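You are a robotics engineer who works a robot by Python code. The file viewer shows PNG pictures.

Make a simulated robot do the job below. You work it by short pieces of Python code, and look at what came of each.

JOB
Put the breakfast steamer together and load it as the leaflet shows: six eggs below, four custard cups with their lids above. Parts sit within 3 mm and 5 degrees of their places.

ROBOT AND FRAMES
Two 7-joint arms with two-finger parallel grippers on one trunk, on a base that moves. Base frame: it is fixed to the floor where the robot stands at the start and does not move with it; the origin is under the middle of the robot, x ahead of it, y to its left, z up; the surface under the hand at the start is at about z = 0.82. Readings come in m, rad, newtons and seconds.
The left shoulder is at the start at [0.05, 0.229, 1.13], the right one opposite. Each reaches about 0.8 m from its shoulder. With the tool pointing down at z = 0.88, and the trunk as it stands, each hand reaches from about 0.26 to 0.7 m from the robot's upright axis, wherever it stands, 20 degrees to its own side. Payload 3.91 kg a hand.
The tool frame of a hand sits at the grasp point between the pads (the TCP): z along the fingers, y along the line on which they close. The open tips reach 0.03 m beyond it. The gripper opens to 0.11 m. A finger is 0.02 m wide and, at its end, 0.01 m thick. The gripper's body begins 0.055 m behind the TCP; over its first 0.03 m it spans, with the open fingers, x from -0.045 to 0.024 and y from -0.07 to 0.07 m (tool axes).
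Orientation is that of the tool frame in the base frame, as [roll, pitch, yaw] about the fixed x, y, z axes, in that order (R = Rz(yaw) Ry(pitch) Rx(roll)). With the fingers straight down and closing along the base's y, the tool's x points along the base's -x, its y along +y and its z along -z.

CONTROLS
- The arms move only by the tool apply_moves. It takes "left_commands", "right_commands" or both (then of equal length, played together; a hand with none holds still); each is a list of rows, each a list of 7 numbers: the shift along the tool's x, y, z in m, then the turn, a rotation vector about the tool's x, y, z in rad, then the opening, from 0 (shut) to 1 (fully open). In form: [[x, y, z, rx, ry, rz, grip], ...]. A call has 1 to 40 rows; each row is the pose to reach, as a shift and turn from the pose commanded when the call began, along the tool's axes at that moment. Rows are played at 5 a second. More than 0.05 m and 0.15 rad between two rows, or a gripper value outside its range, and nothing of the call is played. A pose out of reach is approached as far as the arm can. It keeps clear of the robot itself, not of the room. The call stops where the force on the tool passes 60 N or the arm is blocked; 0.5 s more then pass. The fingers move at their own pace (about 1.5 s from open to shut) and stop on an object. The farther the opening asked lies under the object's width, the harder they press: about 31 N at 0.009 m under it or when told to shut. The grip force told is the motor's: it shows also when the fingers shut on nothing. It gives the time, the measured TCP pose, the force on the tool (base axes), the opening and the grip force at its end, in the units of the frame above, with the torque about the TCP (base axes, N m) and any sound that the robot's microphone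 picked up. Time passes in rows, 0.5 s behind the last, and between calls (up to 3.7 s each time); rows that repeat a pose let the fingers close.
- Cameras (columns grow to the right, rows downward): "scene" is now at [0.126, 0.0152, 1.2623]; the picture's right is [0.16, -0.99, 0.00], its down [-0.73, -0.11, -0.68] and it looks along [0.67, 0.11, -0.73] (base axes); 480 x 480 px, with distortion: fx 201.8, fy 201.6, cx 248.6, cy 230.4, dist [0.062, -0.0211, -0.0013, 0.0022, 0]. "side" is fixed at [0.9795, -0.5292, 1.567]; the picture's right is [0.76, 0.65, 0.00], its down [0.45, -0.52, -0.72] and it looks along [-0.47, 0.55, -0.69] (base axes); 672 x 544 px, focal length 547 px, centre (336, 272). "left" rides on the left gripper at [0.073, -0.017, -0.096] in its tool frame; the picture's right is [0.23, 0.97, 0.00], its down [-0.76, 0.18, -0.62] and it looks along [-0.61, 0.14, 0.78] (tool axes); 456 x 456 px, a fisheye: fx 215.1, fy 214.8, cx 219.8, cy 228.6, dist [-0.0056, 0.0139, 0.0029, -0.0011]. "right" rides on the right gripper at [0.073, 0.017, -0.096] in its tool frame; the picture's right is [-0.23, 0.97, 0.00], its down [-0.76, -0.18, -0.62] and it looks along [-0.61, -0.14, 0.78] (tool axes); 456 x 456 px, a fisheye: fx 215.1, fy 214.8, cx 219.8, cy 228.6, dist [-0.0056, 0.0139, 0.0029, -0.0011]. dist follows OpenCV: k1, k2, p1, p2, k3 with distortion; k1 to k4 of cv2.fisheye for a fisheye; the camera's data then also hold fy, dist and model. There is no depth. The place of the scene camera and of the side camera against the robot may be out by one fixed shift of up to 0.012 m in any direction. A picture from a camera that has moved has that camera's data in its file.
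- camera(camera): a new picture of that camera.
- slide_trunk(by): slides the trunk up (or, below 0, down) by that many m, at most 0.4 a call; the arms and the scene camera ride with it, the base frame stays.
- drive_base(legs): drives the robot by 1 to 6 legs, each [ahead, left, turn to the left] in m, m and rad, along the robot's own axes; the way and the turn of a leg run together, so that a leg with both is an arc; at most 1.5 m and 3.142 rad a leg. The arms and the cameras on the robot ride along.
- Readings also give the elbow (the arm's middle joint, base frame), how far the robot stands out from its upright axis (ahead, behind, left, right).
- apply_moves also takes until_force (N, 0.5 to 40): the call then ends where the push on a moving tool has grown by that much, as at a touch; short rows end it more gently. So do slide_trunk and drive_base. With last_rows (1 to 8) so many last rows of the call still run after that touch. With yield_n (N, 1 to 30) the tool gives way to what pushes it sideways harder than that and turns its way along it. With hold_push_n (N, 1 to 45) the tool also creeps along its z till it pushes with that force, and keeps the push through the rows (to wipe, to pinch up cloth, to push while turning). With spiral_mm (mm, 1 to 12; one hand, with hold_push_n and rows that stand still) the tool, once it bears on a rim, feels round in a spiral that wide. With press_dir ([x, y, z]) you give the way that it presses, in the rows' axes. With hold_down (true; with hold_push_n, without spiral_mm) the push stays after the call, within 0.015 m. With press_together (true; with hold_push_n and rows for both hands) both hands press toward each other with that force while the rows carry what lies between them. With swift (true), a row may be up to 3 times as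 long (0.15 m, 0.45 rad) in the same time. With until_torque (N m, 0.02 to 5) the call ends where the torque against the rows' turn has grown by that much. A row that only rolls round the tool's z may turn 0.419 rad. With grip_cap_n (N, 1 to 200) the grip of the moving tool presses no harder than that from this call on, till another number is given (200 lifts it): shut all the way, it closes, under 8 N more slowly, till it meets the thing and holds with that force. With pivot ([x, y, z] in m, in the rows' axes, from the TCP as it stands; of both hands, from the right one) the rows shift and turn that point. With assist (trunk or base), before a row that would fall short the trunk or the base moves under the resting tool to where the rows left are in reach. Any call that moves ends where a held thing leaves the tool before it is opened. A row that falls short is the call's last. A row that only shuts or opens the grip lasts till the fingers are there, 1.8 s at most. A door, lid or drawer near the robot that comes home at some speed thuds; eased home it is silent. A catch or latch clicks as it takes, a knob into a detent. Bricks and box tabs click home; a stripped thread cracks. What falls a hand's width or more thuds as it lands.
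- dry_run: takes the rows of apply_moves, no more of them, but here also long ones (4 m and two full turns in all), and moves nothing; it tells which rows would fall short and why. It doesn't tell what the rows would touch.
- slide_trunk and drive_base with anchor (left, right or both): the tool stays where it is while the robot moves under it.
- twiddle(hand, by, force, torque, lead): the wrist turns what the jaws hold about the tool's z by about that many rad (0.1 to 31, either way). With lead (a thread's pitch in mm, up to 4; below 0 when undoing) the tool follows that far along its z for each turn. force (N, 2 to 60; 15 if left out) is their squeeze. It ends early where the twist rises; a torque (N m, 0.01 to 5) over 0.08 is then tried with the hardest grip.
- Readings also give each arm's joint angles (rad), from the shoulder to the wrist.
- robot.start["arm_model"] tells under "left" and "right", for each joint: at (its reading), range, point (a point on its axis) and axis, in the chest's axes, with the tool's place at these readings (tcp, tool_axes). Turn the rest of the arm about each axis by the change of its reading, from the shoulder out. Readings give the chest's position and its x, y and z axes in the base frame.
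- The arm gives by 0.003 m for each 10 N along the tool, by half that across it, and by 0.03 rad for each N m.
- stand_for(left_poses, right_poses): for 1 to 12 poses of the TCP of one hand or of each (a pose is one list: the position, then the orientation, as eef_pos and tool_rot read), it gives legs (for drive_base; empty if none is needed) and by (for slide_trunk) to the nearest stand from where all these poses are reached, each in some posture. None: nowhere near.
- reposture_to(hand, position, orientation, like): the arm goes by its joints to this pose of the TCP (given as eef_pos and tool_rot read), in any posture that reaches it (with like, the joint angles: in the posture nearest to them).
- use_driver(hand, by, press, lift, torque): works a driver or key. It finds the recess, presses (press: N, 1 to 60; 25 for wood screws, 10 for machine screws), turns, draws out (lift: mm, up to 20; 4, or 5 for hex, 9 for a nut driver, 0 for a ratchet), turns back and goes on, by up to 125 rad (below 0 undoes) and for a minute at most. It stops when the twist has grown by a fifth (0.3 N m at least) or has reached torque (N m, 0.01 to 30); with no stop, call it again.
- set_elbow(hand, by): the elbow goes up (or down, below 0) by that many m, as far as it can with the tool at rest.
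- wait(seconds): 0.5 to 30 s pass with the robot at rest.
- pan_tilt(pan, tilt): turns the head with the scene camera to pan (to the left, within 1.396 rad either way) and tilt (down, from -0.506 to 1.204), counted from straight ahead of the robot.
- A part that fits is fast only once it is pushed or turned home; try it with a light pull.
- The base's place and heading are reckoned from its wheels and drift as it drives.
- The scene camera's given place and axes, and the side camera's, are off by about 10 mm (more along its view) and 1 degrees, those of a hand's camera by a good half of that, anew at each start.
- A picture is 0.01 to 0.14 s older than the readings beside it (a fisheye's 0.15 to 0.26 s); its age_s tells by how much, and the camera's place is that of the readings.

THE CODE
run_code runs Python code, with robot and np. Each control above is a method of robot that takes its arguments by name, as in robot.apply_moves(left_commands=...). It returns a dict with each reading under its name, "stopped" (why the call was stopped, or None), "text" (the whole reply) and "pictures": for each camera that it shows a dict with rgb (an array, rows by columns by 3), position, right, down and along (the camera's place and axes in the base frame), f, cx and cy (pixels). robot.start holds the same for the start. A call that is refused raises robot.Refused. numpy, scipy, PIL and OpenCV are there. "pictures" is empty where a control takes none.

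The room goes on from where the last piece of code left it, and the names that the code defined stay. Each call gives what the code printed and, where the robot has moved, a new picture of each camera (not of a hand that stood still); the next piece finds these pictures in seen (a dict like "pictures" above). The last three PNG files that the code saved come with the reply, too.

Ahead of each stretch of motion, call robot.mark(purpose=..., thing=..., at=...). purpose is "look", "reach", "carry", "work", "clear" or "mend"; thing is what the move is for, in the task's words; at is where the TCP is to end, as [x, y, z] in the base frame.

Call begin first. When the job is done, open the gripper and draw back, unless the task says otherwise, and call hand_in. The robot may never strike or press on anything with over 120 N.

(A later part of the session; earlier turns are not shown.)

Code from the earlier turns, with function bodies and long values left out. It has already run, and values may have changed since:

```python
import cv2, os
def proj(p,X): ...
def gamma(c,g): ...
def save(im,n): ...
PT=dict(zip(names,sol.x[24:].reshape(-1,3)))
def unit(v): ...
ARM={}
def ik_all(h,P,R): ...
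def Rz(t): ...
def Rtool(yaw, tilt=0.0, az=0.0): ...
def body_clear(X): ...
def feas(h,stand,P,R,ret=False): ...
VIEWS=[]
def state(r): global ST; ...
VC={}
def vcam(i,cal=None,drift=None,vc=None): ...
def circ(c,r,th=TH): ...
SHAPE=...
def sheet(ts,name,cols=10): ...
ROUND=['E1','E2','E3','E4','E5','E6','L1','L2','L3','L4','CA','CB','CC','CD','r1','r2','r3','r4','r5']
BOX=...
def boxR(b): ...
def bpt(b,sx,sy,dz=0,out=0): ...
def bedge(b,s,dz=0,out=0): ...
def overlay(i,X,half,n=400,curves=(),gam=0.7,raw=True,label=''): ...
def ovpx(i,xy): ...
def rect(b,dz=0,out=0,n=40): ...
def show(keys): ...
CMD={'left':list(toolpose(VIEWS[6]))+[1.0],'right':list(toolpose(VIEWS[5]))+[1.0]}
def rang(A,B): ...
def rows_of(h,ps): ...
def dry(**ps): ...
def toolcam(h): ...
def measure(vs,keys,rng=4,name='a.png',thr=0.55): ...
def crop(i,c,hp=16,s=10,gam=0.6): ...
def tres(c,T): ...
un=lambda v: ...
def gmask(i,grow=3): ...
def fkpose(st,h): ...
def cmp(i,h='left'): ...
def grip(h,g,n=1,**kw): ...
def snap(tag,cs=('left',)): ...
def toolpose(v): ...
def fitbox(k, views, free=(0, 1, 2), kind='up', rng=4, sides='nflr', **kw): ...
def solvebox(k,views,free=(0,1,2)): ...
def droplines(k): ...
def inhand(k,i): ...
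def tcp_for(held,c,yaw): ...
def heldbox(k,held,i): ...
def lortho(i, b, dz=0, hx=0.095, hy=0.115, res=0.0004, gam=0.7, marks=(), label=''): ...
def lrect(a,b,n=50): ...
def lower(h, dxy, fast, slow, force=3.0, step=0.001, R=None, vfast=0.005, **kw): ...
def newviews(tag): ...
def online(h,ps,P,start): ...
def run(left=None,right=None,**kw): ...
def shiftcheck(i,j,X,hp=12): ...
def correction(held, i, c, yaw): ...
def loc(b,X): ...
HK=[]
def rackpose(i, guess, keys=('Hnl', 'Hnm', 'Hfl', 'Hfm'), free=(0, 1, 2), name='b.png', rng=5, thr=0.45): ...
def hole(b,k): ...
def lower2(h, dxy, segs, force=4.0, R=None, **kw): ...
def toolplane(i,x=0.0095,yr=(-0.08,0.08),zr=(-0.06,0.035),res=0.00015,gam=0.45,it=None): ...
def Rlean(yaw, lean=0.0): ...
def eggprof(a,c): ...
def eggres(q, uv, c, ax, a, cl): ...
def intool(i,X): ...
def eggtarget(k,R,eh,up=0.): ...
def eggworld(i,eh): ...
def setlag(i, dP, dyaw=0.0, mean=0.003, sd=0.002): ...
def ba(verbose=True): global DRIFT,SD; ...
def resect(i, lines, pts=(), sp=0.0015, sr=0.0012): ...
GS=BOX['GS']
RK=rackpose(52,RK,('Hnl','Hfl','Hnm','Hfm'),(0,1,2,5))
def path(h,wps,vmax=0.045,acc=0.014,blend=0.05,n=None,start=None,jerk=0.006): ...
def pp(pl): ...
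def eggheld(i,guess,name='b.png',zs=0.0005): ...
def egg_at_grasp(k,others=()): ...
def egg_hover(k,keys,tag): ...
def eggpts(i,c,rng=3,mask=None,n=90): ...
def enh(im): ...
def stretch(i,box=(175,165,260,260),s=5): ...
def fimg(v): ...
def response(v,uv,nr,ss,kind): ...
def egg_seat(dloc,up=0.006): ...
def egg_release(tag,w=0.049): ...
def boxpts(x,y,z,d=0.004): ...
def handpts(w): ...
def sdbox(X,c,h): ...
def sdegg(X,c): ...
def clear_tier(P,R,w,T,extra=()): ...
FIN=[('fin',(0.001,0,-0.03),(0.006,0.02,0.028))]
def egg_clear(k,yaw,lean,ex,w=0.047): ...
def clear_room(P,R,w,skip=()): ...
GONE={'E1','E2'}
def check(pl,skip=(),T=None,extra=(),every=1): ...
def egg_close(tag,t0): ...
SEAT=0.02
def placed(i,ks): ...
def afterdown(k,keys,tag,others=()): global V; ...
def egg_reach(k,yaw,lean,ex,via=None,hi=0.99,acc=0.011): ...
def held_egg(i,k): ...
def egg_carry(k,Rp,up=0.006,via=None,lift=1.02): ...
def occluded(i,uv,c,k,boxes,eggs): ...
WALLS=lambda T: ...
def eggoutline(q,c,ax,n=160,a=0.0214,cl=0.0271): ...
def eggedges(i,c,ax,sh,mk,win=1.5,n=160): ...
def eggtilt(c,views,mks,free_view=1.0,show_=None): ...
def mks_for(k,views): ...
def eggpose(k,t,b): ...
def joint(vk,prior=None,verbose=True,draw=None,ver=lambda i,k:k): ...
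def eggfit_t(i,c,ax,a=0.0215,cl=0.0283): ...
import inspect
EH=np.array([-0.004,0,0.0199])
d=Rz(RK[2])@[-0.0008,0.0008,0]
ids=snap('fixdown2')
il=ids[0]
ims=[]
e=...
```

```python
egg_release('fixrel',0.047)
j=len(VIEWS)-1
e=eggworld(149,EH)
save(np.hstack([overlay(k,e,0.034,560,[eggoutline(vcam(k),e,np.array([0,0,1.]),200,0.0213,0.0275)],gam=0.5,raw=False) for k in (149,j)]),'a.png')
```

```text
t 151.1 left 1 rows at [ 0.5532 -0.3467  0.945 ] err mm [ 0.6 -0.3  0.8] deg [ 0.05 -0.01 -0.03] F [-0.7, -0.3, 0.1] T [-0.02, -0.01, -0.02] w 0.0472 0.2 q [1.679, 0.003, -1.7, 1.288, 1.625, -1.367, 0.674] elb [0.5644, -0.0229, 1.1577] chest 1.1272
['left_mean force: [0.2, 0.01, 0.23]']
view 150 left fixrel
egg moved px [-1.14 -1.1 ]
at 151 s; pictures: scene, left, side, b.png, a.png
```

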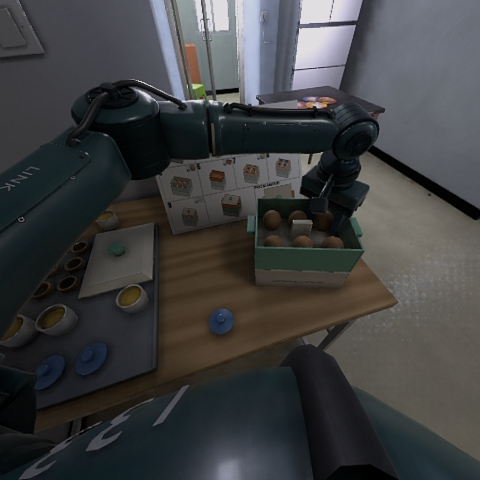

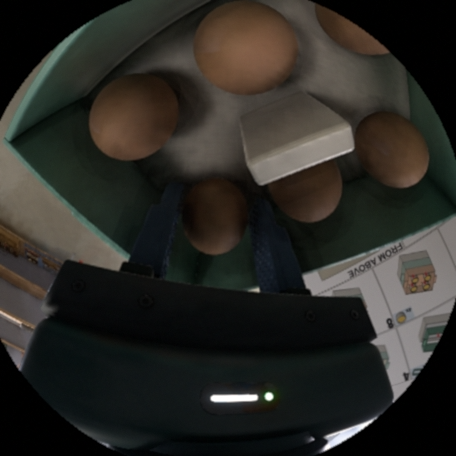

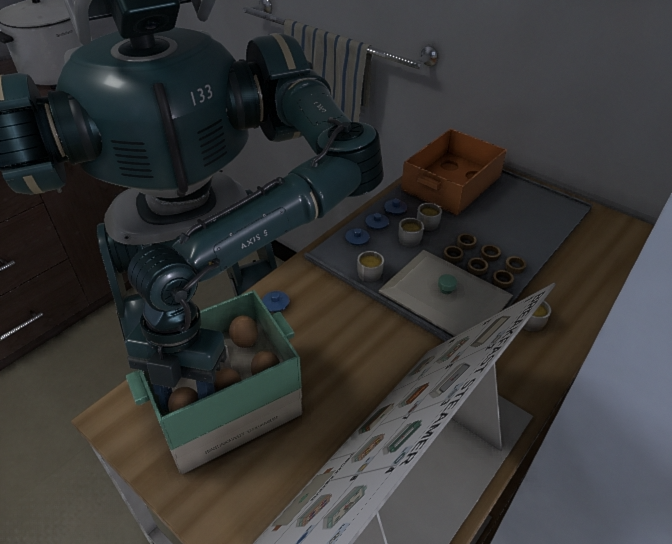

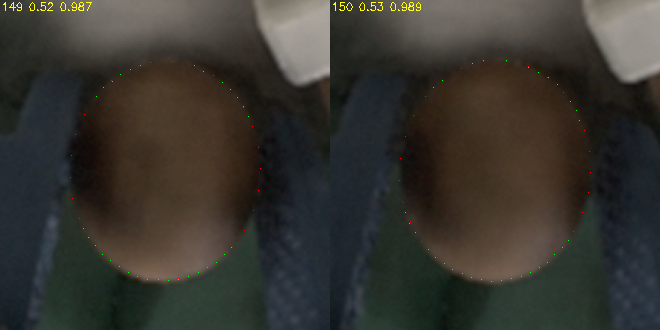

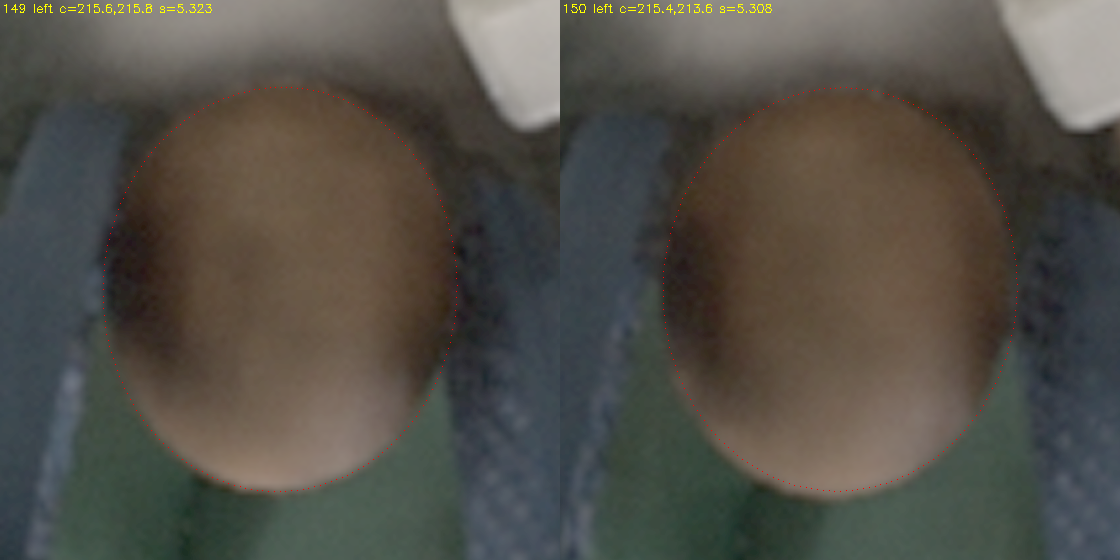

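```python
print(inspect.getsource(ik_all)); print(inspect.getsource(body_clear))
print({k:(v if not isinstance(v,dict) else None) for k,v in ARM['left'].items()})
show([k for k in PT if k[0] in 'CLKD']+['O','GS','B'])
print(ROUND,GONE,{k:(v[0][:6],v[1]) for k,v in SHAPE.items() if k!='E'})
print(ST.keys())
```

```text
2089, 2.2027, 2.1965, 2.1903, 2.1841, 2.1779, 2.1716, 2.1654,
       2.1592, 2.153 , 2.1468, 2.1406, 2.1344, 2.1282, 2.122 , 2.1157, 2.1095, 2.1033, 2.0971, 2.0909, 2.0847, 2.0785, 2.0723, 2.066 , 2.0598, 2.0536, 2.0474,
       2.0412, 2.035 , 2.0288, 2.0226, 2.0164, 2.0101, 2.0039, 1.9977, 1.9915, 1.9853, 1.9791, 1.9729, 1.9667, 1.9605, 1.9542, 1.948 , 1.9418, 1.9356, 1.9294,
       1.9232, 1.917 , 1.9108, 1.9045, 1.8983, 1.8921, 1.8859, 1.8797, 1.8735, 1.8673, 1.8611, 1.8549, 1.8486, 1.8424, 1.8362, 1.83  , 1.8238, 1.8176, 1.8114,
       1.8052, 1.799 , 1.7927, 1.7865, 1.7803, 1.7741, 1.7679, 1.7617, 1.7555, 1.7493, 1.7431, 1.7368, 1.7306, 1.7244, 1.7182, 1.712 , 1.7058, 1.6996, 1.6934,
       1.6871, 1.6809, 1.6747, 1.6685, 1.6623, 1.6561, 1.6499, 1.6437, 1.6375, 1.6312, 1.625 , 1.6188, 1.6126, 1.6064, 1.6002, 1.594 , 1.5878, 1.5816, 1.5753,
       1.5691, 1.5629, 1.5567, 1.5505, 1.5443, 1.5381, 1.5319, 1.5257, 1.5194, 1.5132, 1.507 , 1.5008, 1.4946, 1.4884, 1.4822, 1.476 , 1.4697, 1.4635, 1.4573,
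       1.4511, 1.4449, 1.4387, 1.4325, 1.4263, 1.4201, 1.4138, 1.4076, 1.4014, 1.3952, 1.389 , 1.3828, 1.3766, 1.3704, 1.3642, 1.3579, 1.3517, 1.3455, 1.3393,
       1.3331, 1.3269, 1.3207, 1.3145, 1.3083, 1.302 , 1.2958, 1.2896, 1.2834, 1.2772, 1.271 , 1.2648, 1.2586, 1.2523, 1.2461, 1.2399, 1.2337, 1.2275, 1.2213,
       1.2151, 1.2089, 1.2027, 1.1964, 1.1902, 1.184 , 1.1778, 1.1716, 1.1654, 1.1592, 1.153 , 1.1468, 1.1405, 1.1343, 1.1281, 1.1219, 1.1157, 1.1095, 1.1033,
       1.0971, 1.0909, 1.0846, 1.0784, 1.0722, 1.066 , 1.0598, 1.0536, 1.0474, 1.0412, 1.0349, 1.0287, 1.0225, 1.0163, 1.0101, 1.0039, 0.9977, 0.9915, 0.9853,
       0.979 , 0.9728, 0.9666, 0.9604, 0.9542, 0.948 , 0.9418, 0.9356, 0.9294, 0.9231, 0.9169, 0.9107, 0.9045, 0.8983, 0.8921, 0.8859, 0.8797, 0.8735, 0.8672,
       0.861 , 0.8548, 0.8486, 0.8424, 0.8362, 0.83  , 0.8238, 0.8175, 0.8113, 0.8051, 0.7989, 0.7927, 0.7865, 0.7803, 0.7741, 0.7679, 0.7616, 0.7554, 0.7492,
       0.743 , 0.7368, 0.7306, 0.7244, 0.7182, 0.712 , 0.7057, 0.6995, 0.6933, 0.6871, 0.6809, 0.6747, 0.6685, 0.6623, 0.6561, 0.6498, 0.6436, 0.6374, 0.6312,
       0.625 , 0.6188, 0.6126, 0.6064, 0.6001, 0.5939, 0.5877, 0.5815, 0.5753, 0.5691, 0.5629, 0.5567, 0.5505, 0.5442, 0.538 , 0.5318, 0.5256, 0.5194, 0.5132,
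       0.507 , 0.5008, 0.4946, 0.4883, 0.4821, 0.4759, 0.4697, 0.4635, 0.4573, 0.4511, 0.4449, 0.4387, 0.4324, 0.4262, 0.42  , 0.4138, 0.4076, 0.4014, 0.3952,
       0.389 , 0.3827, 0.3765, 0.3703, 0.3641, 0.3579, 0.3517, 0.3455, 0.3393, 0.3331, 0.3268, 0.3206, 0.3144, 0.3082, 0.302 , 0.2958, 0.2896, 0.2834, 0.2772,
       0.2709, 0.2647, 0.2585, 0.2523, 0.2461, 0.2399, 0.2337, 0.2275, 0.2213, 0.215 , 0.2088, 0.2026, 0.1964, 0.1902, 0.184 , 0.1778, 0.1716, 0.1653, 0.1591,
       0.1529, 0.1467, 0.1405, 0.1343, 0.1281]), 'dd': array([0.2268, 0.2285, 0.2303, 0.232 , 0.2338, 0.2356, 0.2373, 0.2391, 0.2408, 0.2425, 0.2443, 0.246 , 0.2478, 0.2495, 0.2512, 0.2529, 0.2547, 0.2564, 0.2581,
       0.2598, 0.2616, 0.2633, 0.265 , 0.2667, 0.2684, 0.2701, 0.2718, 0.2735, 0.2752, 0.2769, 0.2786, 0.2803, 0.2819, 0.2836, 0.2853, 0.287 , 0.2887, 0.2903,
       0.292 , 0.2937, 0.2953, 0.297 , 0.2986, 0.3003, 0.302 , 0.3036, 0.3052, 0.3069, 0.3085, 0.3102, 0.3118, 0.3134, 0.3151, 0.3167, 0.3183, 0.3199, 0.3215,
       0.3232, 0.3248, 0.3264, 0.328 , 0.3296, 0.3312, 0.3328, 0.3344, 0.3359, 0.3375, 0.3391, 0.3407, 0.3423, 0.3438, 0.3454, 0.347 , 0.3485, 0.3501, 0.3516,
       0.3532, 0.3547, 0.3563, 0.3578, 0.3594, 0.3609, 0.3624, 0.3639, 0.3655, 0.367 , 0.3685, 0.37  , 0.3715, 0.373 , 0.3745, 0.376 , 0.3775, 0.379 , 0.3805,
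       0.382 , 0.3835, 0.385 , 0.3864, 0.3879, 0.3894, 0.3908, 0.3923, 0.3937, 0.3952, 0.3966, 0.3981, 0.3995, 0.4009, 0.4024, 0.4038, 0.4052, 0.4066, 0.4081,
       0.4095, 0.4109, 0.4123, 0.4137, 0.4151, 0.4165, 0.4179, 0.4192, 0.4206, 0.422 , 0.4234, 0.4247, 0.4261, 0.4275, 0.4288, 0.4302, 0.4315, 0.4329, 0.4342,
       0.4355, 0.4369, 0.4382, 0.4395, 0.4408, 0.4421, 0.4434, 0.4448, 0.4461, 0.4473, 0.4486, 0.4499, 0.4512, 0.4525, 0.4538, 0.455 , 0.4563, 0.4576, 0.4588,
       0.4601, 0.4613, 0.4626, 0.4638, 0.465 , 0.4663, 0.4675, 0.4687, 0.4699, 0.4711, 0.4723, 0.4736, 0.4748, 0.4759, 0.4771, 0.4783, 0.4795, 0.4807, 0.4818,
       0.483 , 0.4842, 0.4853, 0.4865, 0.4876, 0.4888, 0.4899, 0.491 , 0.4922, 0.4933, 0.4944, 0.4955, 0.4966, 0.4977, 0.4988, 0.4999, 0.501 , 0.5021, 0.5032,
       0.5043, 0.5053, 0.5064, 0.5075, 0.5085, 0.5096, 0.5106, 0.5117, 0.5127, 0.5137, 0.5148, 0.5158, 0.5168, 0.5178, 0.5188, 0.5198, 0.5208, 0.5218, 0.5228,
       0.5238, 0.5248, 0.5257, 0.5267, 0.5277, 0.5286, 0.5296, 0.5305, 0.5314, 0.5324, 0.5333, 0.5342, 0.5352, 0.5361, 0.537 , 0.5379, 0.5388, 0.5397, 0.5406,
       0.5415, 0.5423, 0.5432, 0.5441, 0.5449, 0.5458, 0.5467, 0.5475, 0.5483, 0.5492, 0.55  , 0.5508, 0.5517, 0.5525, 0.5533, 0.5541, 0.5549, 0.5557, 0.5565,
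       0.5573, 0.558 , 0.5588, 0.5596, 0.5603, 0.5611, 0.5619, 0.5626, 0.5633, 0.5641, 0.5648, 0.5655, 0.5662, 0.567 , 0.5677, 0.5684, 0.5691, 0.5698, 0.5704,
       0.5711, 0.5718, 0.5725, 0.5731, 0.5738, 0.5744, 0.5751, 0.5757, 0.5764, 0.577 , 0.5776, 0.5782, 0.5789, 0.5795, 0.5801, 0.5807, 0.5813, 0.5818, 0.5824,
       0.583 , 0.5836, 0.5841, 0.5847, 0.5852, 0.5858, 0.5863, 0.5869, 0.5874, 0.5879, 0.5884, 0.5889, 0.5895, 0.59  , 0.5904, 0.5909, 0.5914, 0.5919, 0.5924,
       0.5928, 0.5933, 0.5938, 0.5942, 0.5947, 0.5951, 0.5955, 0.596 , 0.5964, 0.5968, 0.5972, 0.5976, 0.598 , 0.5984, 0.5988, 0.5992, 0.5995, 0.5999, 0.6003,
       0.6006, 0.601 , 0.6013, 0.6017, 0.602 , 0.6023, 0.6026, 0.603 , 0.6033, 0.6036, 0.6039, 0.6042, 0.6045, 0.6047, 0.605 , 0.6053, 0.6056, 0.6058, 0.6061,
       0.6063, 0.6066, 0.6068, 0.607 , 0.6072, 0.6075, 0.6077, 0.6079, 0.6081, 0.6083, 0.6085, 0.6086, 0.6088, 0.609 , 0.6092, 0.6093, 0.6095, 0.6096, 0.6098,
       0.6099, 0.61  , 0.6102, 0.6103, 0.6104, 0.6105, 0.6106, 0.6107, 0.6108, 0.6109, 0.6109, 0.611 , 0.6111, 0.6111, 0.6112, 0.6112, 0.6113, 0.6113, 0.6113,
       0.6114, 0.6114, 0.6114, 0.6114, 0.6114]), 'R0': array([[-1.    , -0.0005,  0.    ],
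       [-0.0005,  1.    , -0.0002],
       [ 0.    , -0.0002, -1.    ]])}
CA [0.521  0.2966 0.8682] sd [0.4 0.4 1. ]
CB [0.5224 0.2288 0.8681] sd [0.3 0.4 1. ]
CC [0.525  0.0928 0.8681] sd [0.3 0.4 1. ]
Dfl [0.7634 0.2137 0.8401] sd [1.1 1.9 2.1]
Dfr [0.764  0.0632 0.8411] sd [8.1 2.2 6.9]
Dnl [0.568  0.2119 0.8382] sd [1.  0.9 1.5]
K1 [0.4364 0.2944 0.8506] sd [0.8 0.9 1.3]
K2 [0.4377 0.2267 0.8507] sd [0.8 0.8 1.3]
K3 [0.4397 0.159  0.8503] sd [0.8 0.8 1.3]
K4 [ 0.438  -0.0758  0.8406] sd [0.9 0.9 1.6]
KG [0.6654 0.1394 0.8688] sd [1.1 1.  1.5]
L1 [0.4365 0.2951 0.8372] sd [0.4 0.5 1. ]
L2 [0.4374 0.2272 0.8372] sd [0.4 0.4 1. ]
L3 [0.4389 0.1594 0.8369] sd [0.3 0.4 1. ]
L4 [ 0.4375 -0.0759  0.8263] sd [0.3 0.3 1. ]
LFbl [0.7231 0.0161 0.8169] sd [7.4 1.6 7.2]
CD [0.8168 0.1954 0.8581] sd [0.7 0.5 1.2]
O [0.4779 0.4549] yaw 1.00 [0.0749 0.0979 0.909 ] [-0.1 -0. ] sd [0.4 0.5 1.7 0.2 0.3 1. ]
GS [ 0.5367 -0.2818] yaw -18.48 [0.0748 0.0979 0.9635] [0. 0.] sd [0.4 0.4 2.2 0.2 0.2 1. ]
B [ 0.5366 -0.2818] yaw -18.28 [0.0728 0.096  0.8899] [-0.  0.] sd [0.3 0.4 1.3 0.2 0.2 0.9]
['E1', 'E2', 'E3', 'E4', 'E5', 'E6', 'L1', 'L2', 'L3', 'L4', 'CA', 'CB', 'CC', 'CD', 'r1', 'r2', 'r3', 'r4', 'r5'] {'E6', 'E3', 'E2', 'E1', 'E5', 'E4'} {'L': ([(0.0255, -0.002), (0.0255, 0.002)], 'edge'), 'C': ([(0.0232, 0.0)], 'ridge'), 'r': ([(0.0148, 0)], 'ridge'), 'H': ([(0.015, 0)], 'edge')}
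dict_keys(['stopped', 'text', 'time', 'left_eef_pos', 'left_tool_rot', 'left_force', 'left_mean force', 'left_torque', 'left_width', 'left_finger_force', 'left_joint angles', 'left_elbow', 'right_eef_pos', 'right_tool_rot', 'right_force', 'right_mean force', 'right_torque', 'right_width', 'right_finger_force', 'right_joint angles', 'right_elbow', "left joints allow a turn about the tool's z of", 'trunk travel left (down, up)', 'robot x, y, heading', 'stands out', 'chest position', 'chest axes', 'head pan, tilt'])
at 151 s; pictures: none, as the robot has not moved
```

```python
print({k:np.round(v,3).tolist() for k,v in ARM['left'].items() if k in('range','rng','lim','lo','hi','tcp','p')}, list(ARM['left']))
O=BOX['O']
for zc in (1.127,1.2,1.275):
    st=(0.15,-0.0595,-25.5,zc); print('trunk',zc)
    for nm,sx in (('near',-1),('far',1)):
        for yaw in (-89,91):
            P=bpt(O,sx,0,-0.016,-0.002); a=feas('left',st,P,Rtool(yaw),True); b=feas('left',st,P+[0,0,0.11],Rtool(yaw),True)
            Pg=bpt(GS,sx,0,0.074-0.016,-0.002); c=feas('left',st,Pg,Rtool(yaw-19.5),True); d=feas('left',st,Pg+[0,0,0.04],Rtool(yaw-19.5),True)
            print(nm,yaw,[(round(x[0],2),x[1].round(2)) if x!=-1 else -1 for x in (a,c)],[round(x[0],2) if x!=-1 else -1 for x in (b,d)])
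```

```text
{'p': [[0.05, 0.165, 0.0], [0.05, 0.229, 0.0], [0.106, 0.303, -0.001], [0.252, 0.465, 0.005], [0.299, 0.388, 0.044], [0.361, 0.208, 0.118], [0.361, 0.208, 0.064]]} ['p', 'a', 'at', 'rg', 'q4', 'dd', 'R0']
trunk 1.127
near -89 [(np.float64(0.46), array([ 2.06,  0.73,  1.64,  2.06, -1.73, -1.05,  2.44])), (np.float64(0.55), array([ 1.95,  0.14, -1.7 ,  1.71,  1.94, -1.45,  0.07]))] [np.float64(0.47), np.float64(0.54)]
near 91 [(np.float64(0.46), array([ 2.06,  0.73,  1.64,  2.06, -1.73, -1.05, -0.7 ])), (np.float64(0.18), array([ 2.47, -0.08, -2.25,  1.71,  2.58, -1.  ,  2.82]))] [np.float64(0.47), np.float64(0.19)]
far -89 [(np.float64(0.38), array([ 1.11,  2.19, -1.57,  1.75,  1.78, -1.15, -1.59])), (np.float64(0.45), array([ 1.86,  0.05, -1.75,  1.12,  1.9 , -1.55, -0.41]))] [np.float64(0.33), np.float64(0.42)]
far 91 [(np.float64(0.76), array([ 1.88,  0.55,  1.79,  1.75, -1.78, -1.15, -0.2 ])), (np.float64(0.37), array([ 2.06, -0.03, -2.11,  1.12,  2.26, -1.36,  2.62]))] [np.float64(0.75), np.float64(0.38)]
trunk 1.2
near -89 [(np.float64(0.52), array([ 1.63,  0.77,  1.96,  1.99, -1.43, -1.16,  2.39])), (np.float64(0.55), array([ 1.74,  0.15, -1.7 ,  1.75,  1.72, -1.44,  0.13]))] [np.float64(0.45), np.float64(0.54)]
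near 91 [(np.float64(0.52), array([ 1.63,  0.77,  1.96,  1.99, -1.43, -1.16, -0.75])), (np.float64(0.11), array([ 2.35, -0.15, -2.32,  1.75,  2.48, -0.83,  2.89]))] [np.float64(0.45), np.float64(0.14)]
far -89 [(np.float64(0.51), array([ 0.6 ,  2.05, -1.55,  1.69,  2.04, -0.71, -1.68])), (np.float64(0.47), array([ 1.67,  0.07, -1.7 ,  1.16,  1.71, -1.5 , -0.37]))] [np.float64(0.35), np.float64(0.46)]
far 91 [(np.float64(0.66), array([ 1.46,  0.53,  1.91,  1.69, -1.44, -1.3 , -0.22])), (np.float64(0.35), array([ 1.95, -0.04, -2.18,  1.16,  2.21, -1.21,  2.66]))] [np.float64(0.75), np.float64(0.36)]
trunk 1.275
near -89 [(np.float64(0.6), array([ 2.28,  1.12,  1.96,  1.86, -1.63, -0.5 ,  2.29])), (np.float64(0.55), array([ 1.51,  0.15, -1.7 ,  1.73,  1.48, -1.44,  0.14]))] [np.float64(0.48), np.float64(0.54)]
near 91 [(np.float64(0.6), array([ 2.28,  1.12,  1.96,  1.86, -1.63, -0.5 , -0.85])), (np.float64(0.08), array([ 2.22, -0.27, -2.45,  1.73,  2.44, -0.65,  2.92]))] [np.float64(0.48), np.float64(0.1)]
far -89 [(np.float64(0.71), array([ 0.41,  1.86, -1.55,  1.57,  2.14, -0.52, -1.74])), (np.float64(0.47), array([ 1.44,  0.06, -1.58,  1.14,  1.46, -1.5 , -0.37]))] [np.float64(0.44), np.float64(0.47)]
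far 91 [(np.float64(0.71), array([ 0.41,  1.86, -1.55,  1.57,  2.14, -0.52,  1.4 ])), (np.float64(0.32), array([ 1.82, -0.07, -2.24,  1.14,  2.14, -1.1 ,  2.67]))] [np.float64(0.72), np.float64(0.33)]
at 151 s; pictures: none, as the robot has not moved
```

```python
print([(i,v['cam'],v['tag']) for i,v in enumerate(VIEWS) if i<=60])
i=[j for j,v in enumerate(VIEWS) if v['cam']=='side'][-1]
save(np.hstack([lortho(i,O,-0.072,0.09,0.11,0.0004,0.5),overlay(i,bpt(O,0,0,-0.04),0.13,450,gam=0.5,raw=False)]),'a.png')
```

```text
[(0, 'scene', 'start'), (1, 'right', 'start'), (2, 'left', 'start'), (3, 'side', 'start'), (4, 'scene', 'drive'), (5, 'right', 'drive'), (6, 'left', 'drive'), (7, 'side', 'drive'), (8, 'scene', 'A'), (9, 'right', 'A'), (10, 'left', 'A'), (11, 'side', 'A'), (12, 'left', 'dripgrasp'), (13, 'left', 'dripheld'), (14, 'scene', 'driphover'), (15, 'right', 'driphover'), (16, 'left', 'driphover'), (17, 'side', 'driphover'), (18, 'right', 'driphover'), (19, 'scene', 'dripdown'), (20, 'right', 'dripdown'), (21, 'left', 'dripdown'), (22, 'side', 'dripdown'), (23, 'scene', 'greengrasp'), (24, 'right', 'greengrasp'), (25, 'left', 'greengrasp'), (26, 'side', 'greengrasp'), (27, 'left', 'greenheld'), (28, 'side', 'greenheld'), (29, 'scene', 'greenhover'), (30, 'right', 'greenhover'), (31, 'left', 'greenhover'), (32, 'side', 'greenhover'), (33, 'scene', 'greentouch'), (34, 'right', 'greentouch'), (35, 'left', 'greentouch'), (36, 'side', 'greentouch'), (37, 'scene', 'greenseated'), (38, 'right', 'greenseated'), (39, 'left', 'greenseated'), (40, 'side', 'greenseated'), (41, 'scene', 'rackgrasp'), (42, 'right', 'rackgrasp'), (43, 'left', 'rackgrasp'), (44, 'side', 'rackgrasp'), (45, 'left', 'rackheld'), (46, 'scene', 'rackhover'), (47, 'right', 'rackhover'), (48, 'left',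 'rackhover'), (49, 'side', 'rackhover'), (50, 'scene', 'rackdown'), (51, 'right', 'rackdown'), (52, 'left', 'rackdown'), (53, 'side', 'rackdown'), (54, 'scene', 'E2grasp'), (55, 'right', 'E2grasp'), (56, 'left', 'E2grasp'), (57, 'side', 'E2grasp'), (58, 'left', 'E2held'), (59, 'scene', 'E2hover'), (60, 'right', 'E2hover')]
at 151 s; pictures: a.png
```

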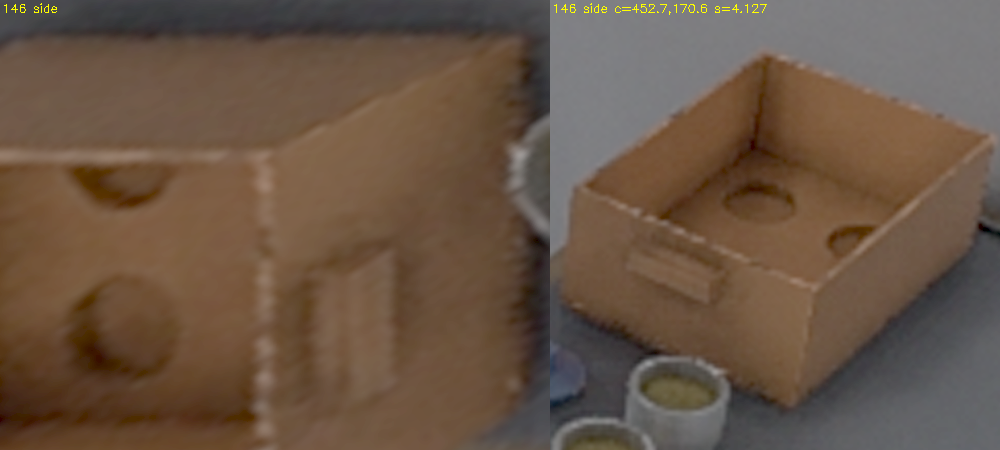

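```python
DZ=np.array([0,0,0.14])
def emu(wps,dz=DZ,vm=0.09):
    P,R,g=CMD['left']; pl=path('left',[(np.array(w[0])-dz,w[1],0.5) for w in wps],vmax=vm,acc=0.2,blend=0.001,jerk=0)
    if len(pl)>40: pl=path('left',[(np.array(w[0])-dz,w[1],0.5) for w in wps],vmax=vm,acc=0.2,blend=0.001,jerk=0,n=40)
    r=robot.dry_run(left_commands=rows_of('left',pl)); t=r['text']
    print(len(pl),t[:600]); return pl
for nm,sx,yaw in (('near',-1,-89),('far',1,-89)):
    P=bpt(O,sx,0,-0.016,-0.002); Pg=bpt(GS,sx,0,0.074-0.016,-0.002)
    print(nm); pl=emu([((0.56,0.1,1.07),Rtool(-80)),(P+[0,0,0.08],Rtool(yaw)),(P,Rtool(yaw)),(P+[0,0,0.11],Rtool(yaw)),((0.58,0.1,1.06),Rtool(yaw-10)),(Pg+[0,0,0.04],Rtool(yaw-19.5)),(Pg,Rtool(yaw-19.5))])
for k,zt in (('CA',0.018),('CB',0.018),('CC',0.018),('CD',0.018),('L1',0.033),('L2',0.033),('L3',0.033),('L4',0.033)):
    for yaw in (-90,-45,0):
        P=PT[k]+[0,0,zt]; print(k,yaw,end=' '); mid=np.array([max(P[0],0.55),(P[1]-0.25)/2,1.1])
        emu([(mid,Rtool(yaw)),(P+[0.02*(P[0]<0.5),0,0.06],Rtool(yaw)),(P+[0,0,0.025],Rtool(yaw)),(P,Rtool(yaw))])
```

```text
near
21 every row is in reach
far
21 every row is in reach
CA -90 9 every row is in reach
CA -45 9 every row is in reach
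CA 0 9 every row is in reach
CB -90 9 every row is in reach
CB -45 9 every row is in reach
CB 0 9 every row is in reach
CC -90 7 every row is in reach
CC -45 7 every row is in reach
CC 0 8 every row is in reach
CD -90 9 every row is in reach
CD -45 9 every row is in reach
CD 0 9 every row is in reach
L1 -90 9 left hand would fall short: row 6, 7 (row 6: joint 4 at its end (1 is at the shoulder); short by 0.032 m and 0.0 rad; another posture of the arm reaches the last pose; with assist the robot looks for a place from which the rows are in reach)
L1 -45 9 left hand would fall short: row 6, 7 (row 6: joint 4 at its end (1 is at the shoulder); short by 0.032 m and 0.0 rad; another posture of the arm reaches the last pose; with assist the robot looks for a place from which the rows are in reach)
L1 0 9 left hand would fall short: row 6, 7 (row 6: joint 4 at its end (1 is at the shoulder); short by 0.032 m and 0.0 rad; another posture of the arm reaches the last pose; with assist the robot looks for a place from which the rows are in reach)
L2 -90 9 left hand would fall short: row 6, 7, 8, 9 (row 6: joint 4 at its end (1 is at the shoulder); short by 0.018 m and 0.0 rad; another posture of the arm reaches the last pose; with assist the robot looks for a place from which the rows are in reach)
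L2 -45 9 left hand would fall short: row 6, 7, 8, 9 (row 6: joint 4 at its end (1 is at the shoulder); short by 0.018 m and 0.0 rad; another posture of the arm reaches the last pose; with assist the robot looks for a place from which the rows are in reach)
L2 0 9 left hand would fall short: row 6, 7, 8, 9 (row 6: joint 4 at its end (1 is at the shoulder); short by 0.01 m and 0.0 rad; another posture of the arm reaches the last pose; with assist the robot looks for a place from which the rows are in reach)
L3 -90 8 left hand would fall short: row 6, 7, 8 (row 6: joint 4 at its end (1 is at the shoulder); short by 0.043 m and 0.0 rad; another posture of the arm reaches the last pose; with assist the robot looks for a place from which the rows are in reach)
L3 -45 8 left hand would fall short: row 6, 7, 8 (row 6: joint 4 at its end (1 is at the shoulder); short by 0.043 m and 0.0 rad; another posture of the arm reaches the last pose; with assist the robot looks for a place from which the rows are in reach)
L3 0 9 left hand would fall short: row 7, 8, 9 (row 7: joint 4 at its end (1 is at the shoulder); short by 0.051 m and 0.0 rad; another posture of the arm reaches the last pose; with assist the robot looks for a place from which the rows are in reach)
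L4 -90 6 every row is in reach
L4 -45 6 every row is in reach
L4 0 8 every row is in reach
at 151 s; pictures: scene, side
```

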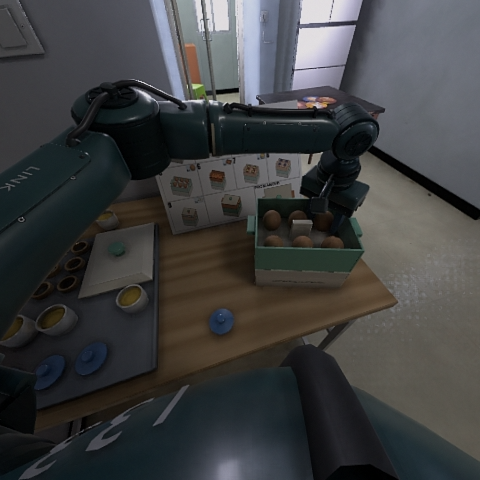

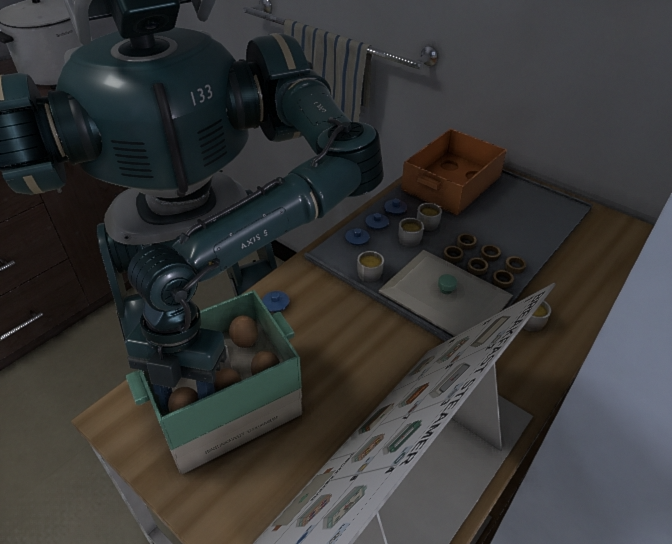

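```python
P,R,g=CMD['left']
for dz in (0,0.01,0.02,0.04): print(clear_tier(P+[0,0,dz],R,0.047,GS,FIN)[0])
robot.mark(purpose='clear',thing='egg',at=(P+[0,0,0.145]).tolist())
z0=ST['chest position'][2]
r=robot.slide_trunk(by=0.145); state(r); print(r['text'])
dz=r['chest position'][2]-z0; print(dz)
for h in CMD: CMD[h][0]=CMD[h][0]+[0,0,0.145]
stand=(0.15,-0.0595,-25.5,r['chest position'][2])
```

```text
{'n': 49.4, 'f': 3.3, 'l': 86.2, 'r': 3.7, 'fin': 36.2}
{'n': 59.4, 'f': 3.3, 'l': 92.3, 'r': 3.7, 'fin': 37.5}
{'n': 69.3, 'f': 3.5, 'l': 99.0, 'r': 4.3, 'fin': 38.7}
{'n': 76.9, 'f': 3.5, 'l': 113.4, 'r': 4.4, 'fin': 42.2}
time: 153.5
left_eef_pos: [0.5534, -0.3464, 1.0901]
left_tool_rot: [3.141, 0.139, 2.085]
left_force: [-0.6, -0.7, -0.1]
left_torque: [0.02, 0.02, -0.02]
left_width: 0.0472
left_finger_force: 0.1
left_joint angles: [1.676, 0.003, -1.7, 1.29, 1.621, -1.368, 0.675]
left_elbow: [0.5631, -0.0228, 1.3029]
right_eef_pos: [0.42, -0.5653, 1.2931]
right_tool_rot: [2.747, 0.033, 2.697]
right_force: [-0.3, 0.0, -0.5]
right_torque: [0.02, 0.05, -0.01]
right_width: 0.1099
right_finger_force: 0.1
right_joint angles: [1.984, 1.094, -1.517, 1.436, -1.063, 1.81, -2.644]
right_elbow: [0.114, -0.5907, 1.3388]
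trunk travel left (down, up): [-0.493, 0.01]
robot x, y, heading: [0.1507, -0.0597, -0.447]
stands out: [0.532, 0.295, 0.295, 0.554]
chest position: [0.1516, -0.0603, 1.2735]
chest axes: [[0.9029, -0.4298, -0.0003], [0.4298, 0.9029, 0.0001], [0.0002, -0.0002, 1.0]]
head pan, tilt: [0.155, 0.824]
0.1463000000000001
at 154 s; pictures: scene, right, left, side
```

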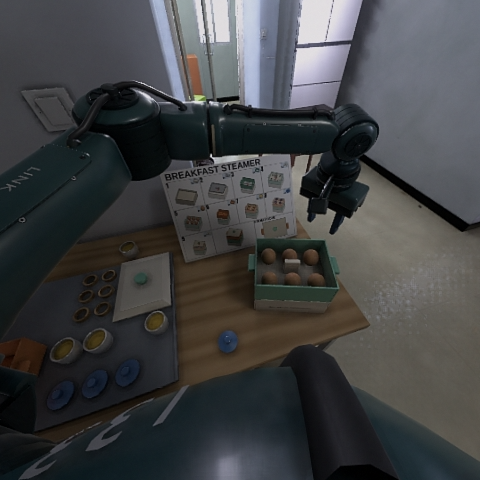

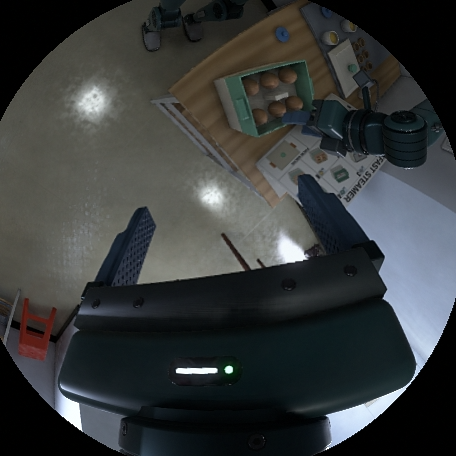

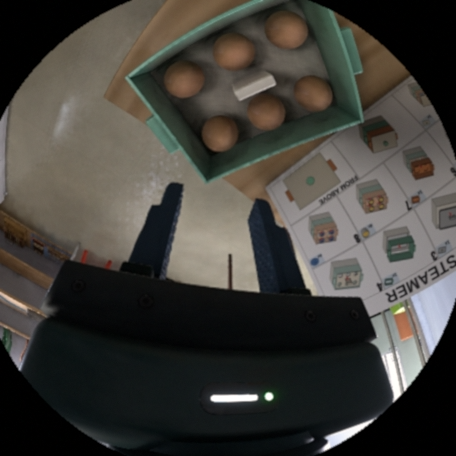

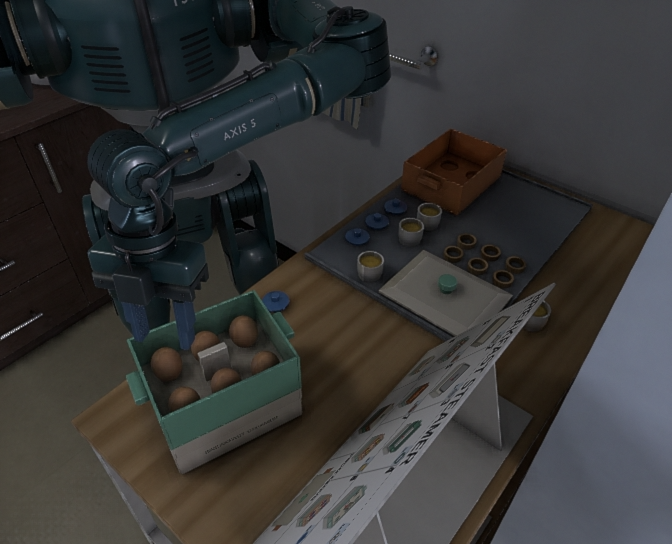

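```python
V=newviews('trunkup'); il,=snap('trunkup2'); cmp(il); VC[il]=np.zeros(6); VC[150]=np.zeros(6)
print(ST['robot x, y, heading'],[ (v['st']['robot x, y, heading'],v['st']['chest position']) for v in (VIEWS[100],VIEWS[140],VIEWS[150])])
allk=list(HK)
res=joint({il:allk,150:['Hfr','Hnr','Hnm','Hfl','Hfm'],V['scene']:allk,V['side']:allk,V['right']:allk})
res=joint({il:allk,150:['Hfr','Hnr','Hnm','Hfl','Hfm'],136:[k for k in allk if k!='Hfr'],140:['Hnr','Hnm','Hfl','Hfm']})
save(np.hstack([lortho(il,RK,0.02,0.085,0.11,0.0003,0.6,marks=[circ([0.039*a,0.06*b,0],0.0214) for a in(-1,1) for b in(-1,0,1)]),overlay(il,hole(RK,'Hfr')+[0,0,0.02],0.05,567,gam=0.6,raw=False)]),'a.png')
```

```text
trunkup {'scene': 151, 'right': 152, 'left': 153, 'side': 154}
view 155 left trunkup2
155 fused [ 0.5535 -0.3458  1.0897] eef- [-0.1 -0.6  0.4] fk- [ 1.  -0.4  0.1] [0.02 0.   0.04] cmd- [-0.9 -0.6 -0.5] [-0.03 -0.03  0.02]
[0.1507, -0.0597, -0.447] [([0.1507, -0.0597, -0.447], [0.1511, -0.0602, 1.1242]), ([0.1507, -0.0597, -0.447], [0.1502, -0.0598, 1.1272]), ([0.1507, -0.0597, -0.447], [0.1501, -0.0598, 1.1272])]
views [155, 150, 151, 154, 152] a,c [0.0213 0.028 ] bias [-0.15 -0.08 -0.05 -0.18 -0.15]
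   Hfl [0.  1.6] |1.6| sd [0.9 0.8]
   Hfm [-0.4  1. ] |1.0| sd [0.8 0.4]
   Hfr [-0.6  1.4] |1.5| sd [0.8 0.6]
   Hnl [2.4 1. ] |2.6| sd [0.8 0.9]
   Hnm [1.3 1. ] |1.6| sd [0.6 0.5]
   Hnr [1.6 1.3] |2.0| sd [0.5 0.6]
views [155, 150, 136, 140] a,c [0.0214 0.0279] bias [-0.16 -0.1  -0.04 -0.18]
   Hfl [0.8 2.1] |2.2| sd [0.9 0.8]
   Hfm [-0.1  0.9] |0.9| sd [0.9 0.3]
   Hfr [-0.7  0.6] |0.9| sd [0.9 0.7]
   Hnl [1.9 2.3] |3.0| sd [0.8 1. ]
   Hnm [0.8 1.1] |1.4| sd [0.4 0.4]
   Hnr [0.8 1.2] |1.5| sd [0.4 0.7]
at 154 s; pictures: a.png
```

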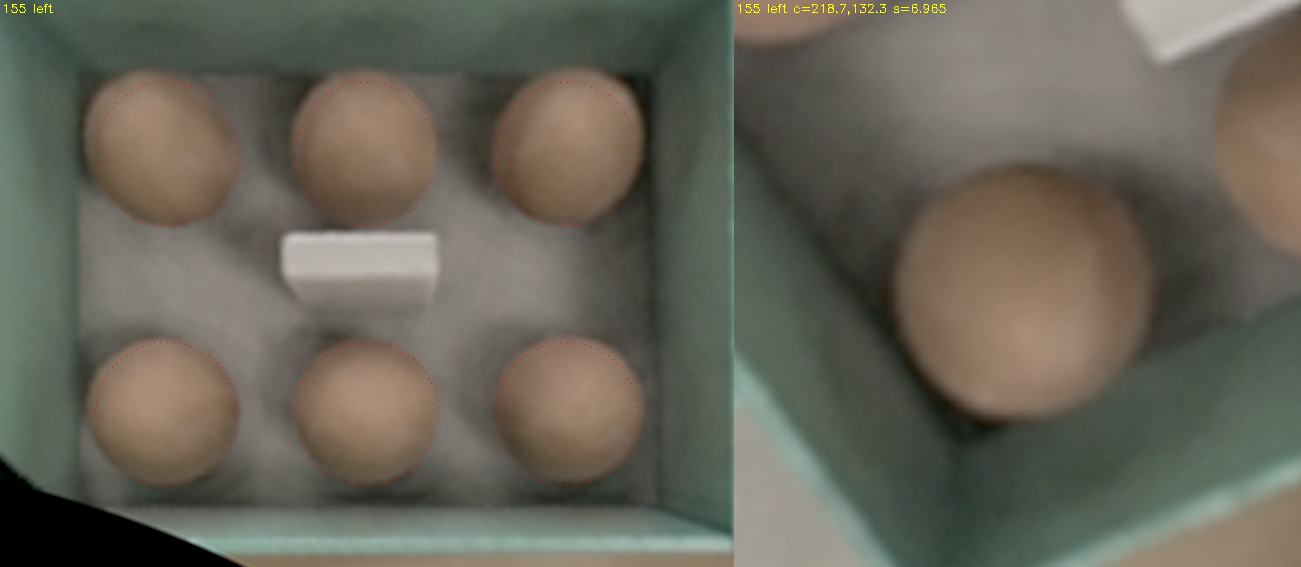

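```python
def leaf(i,res=0.0004):
    tl=np.array([0.8657,0.0163,1.082]); bl=np.array([0.7235,0.0162,0.82]); ey=unit(bl-tl); ex=unit([0.022,-1,0])
    U,W=np.meshgrid(np.arange(-0.01,0.44,res),np.arange(-0.01,0.31,res)); X=tl+U[...,None]*ex+W[...,None]*ey
    uv=np.nan_to_num(proj(vcam(i),X),nan=-10).astype(np.float32); return gamma(cv2.remap(VIEWS[i]['p']['rgb'],uv[...,0],uv[...,1],cv2.INTER_CUBIC),0.7)
save(leaf(155),'a.png'); save(leaf(151),'b.png')
```

```text
at 154 s; pictures: a.png, b.png
```

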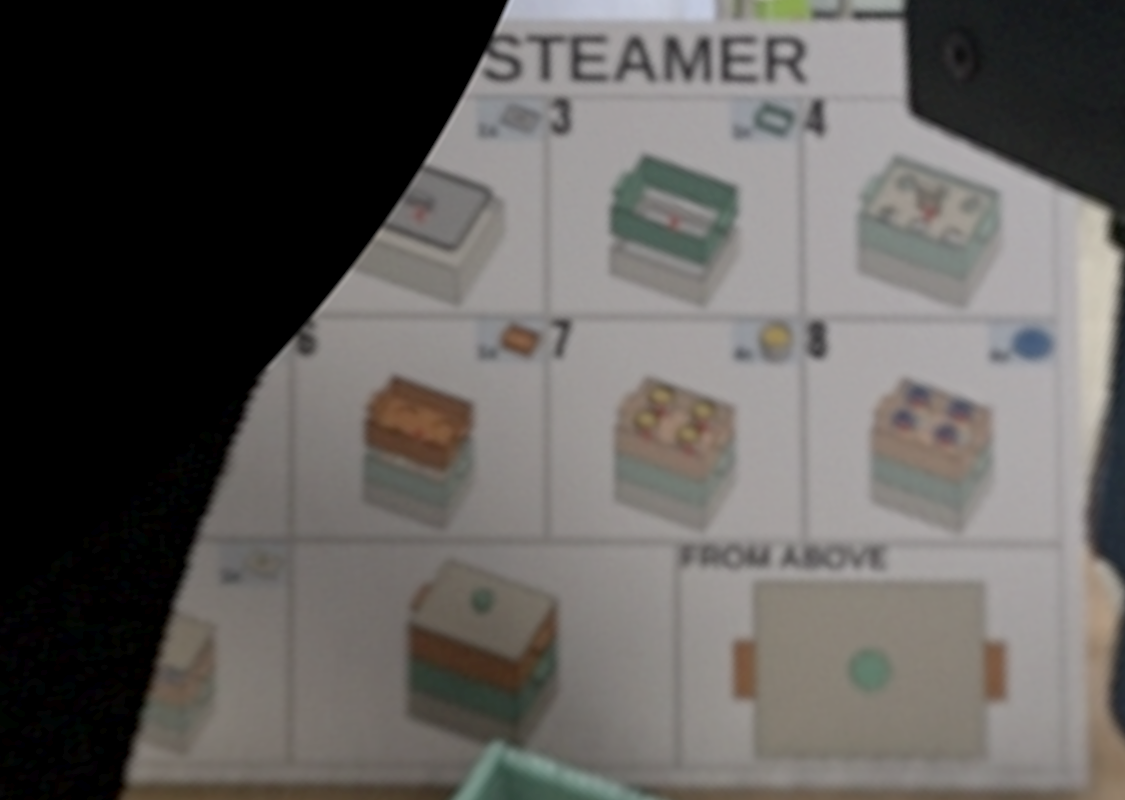

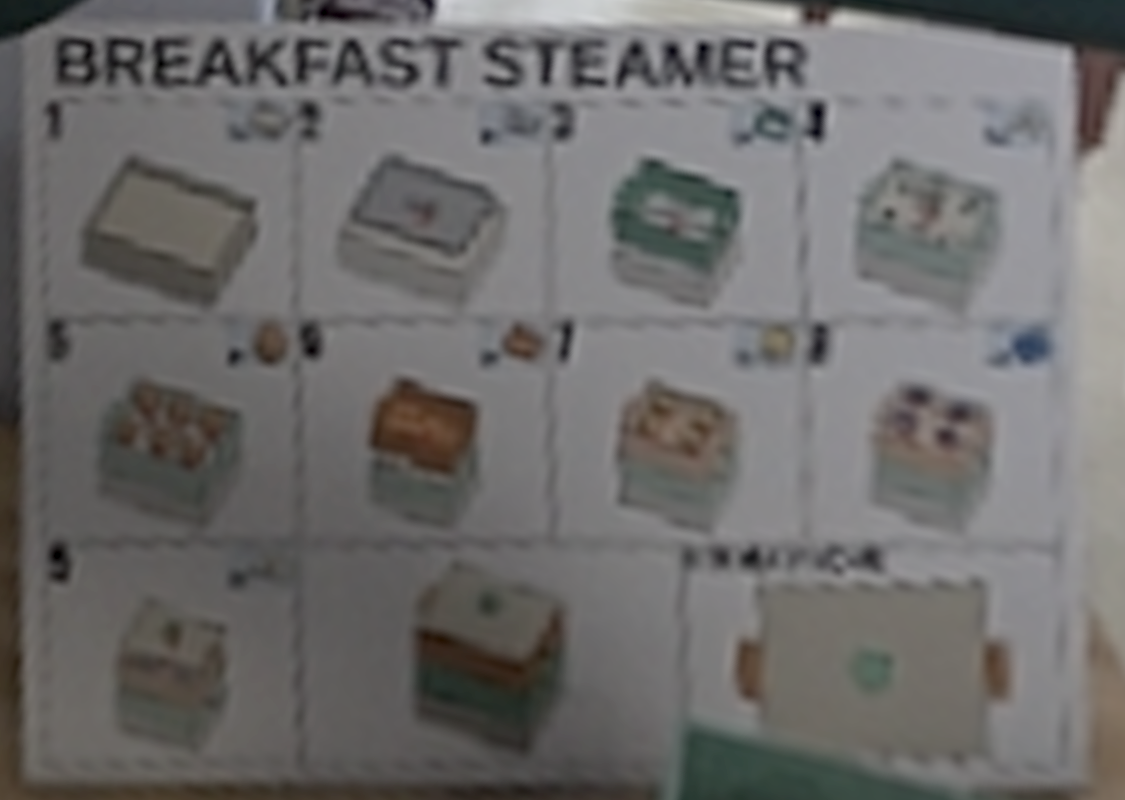

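```python
O=BOX['O']; yO=np.degrees(O[2])
Pg=bpt(O,1,0,-0.015,-0.0019); Rg=Rtool(-90+yO)
pl=path('left',[((0.60,0.10,1.05),Rtool(-75),0.36),(Pg+[0,0,0.105],Rg,0.32),(Pg,Rg,0.32)],blend=[0.15,0.05],jerk=0.003)
pp(pl); check(pl,T=O); dry(left=pl)
```

```text
[[  0.553  -0.339   1.089 -60.744   0.426]
 [  0.556  -0.318   1.087 -61.432   0.423]
 [  0.559  -0.283   1.084 -62.565   0.418]
 [  0.564  -0.239   1.08  -63.996   0.411]
 [  0.569  -0.194   1.076 -65.436   0.404]
 [  0.573  -0.15    1.072 -66.876   0.398]
 [  0.578  -0.106   1.068 -68.316   0.391]
 [  0.583  -0.061   1.064 -69.756   0.384]
 [  0.587  -0.017   1.06  -71.292   0.377]
 [  0.59    0.027   1.056 -72.833   0.37 ]
 [  0.59    0.072   1.051 -74.332   0.363]
 [  0.59    0.116   1.046 -75.95    0.357]
 [  0.587   0.16    1.04  -77.655   0.352]
 [  0.584   0.205   1.035 -79.317   0.348]
 [  0.579   0.249   1.029 -80.937   0.343]
 [  0.573   0.293   1.022 -82.569   0.338]
 [  0.567   0.336   1.016 -84.293   0.333]
 [  0.561   0.38    1.01  -86.016   0.329]
 [  0.555   0.423   0.998 -87.687   0.324]
 [  0.551   0.453   0.968 -88.999   0.32 ]
 [  0.551   0.456   0.934 -88.999   0.32 ]
 [  0.551   0.456   0.912 -88.999   0.32 ]
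 [  0.551   0.456   0.9   -88.999   0.32 ]
 [  0.551   0.456   0.895 -88.999   0.32 ]
 [  0.551   0.456   0.894 -88.999   0.32 ]]
clear mm {'tier_f': (16, 20), 'table': (43, 24), 'leftwall': (59, 20), 'tier_r': (66, 24), 'tier_l': (69, 24), 'CA': (88, 23), 'tier_n': (97, 24)}
dry {'left': 25} every row is in reach
at 154 s; pictures: scene, side
```

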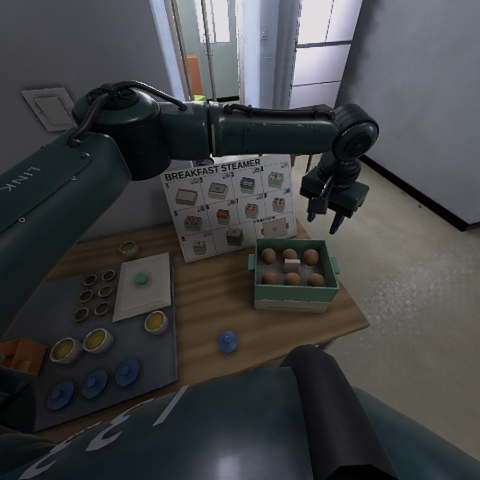

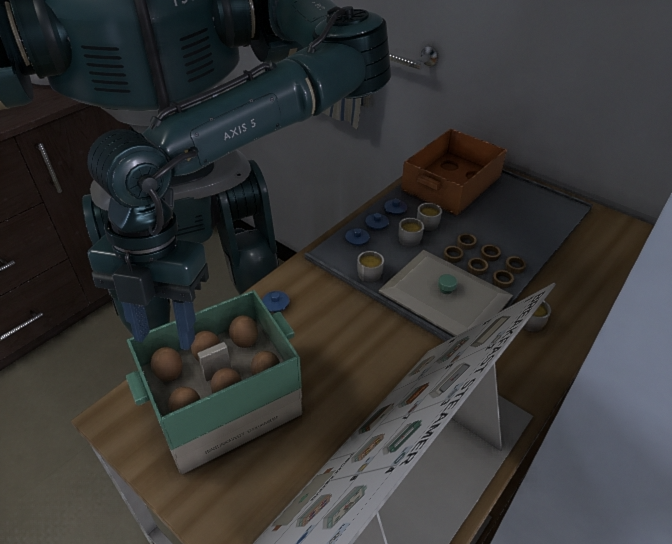

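```python
robot.mark(purpose='reach',thing='orange tier',at=Pg.tolist())
r=run(left=pl,grip_cap_n=200)
```

```text
t 159.0 left 25 rows at [0.5511 0.4568 0.8933] err mm [ 0.2  0.6 -0.7] deg [0.11 0.09 0.27] F [-0.6, -0.2, 0.1] T [0.03, -0.01, 0.0] w 0.0353 0.1 q [1.789, 2.101, -2.253, 1.574, 1.443, -1.082, -1.56] elb [0.2893, 0.4327, 1.2283] chest 1.2696
at 159 s; pictures: scene, left, side
```

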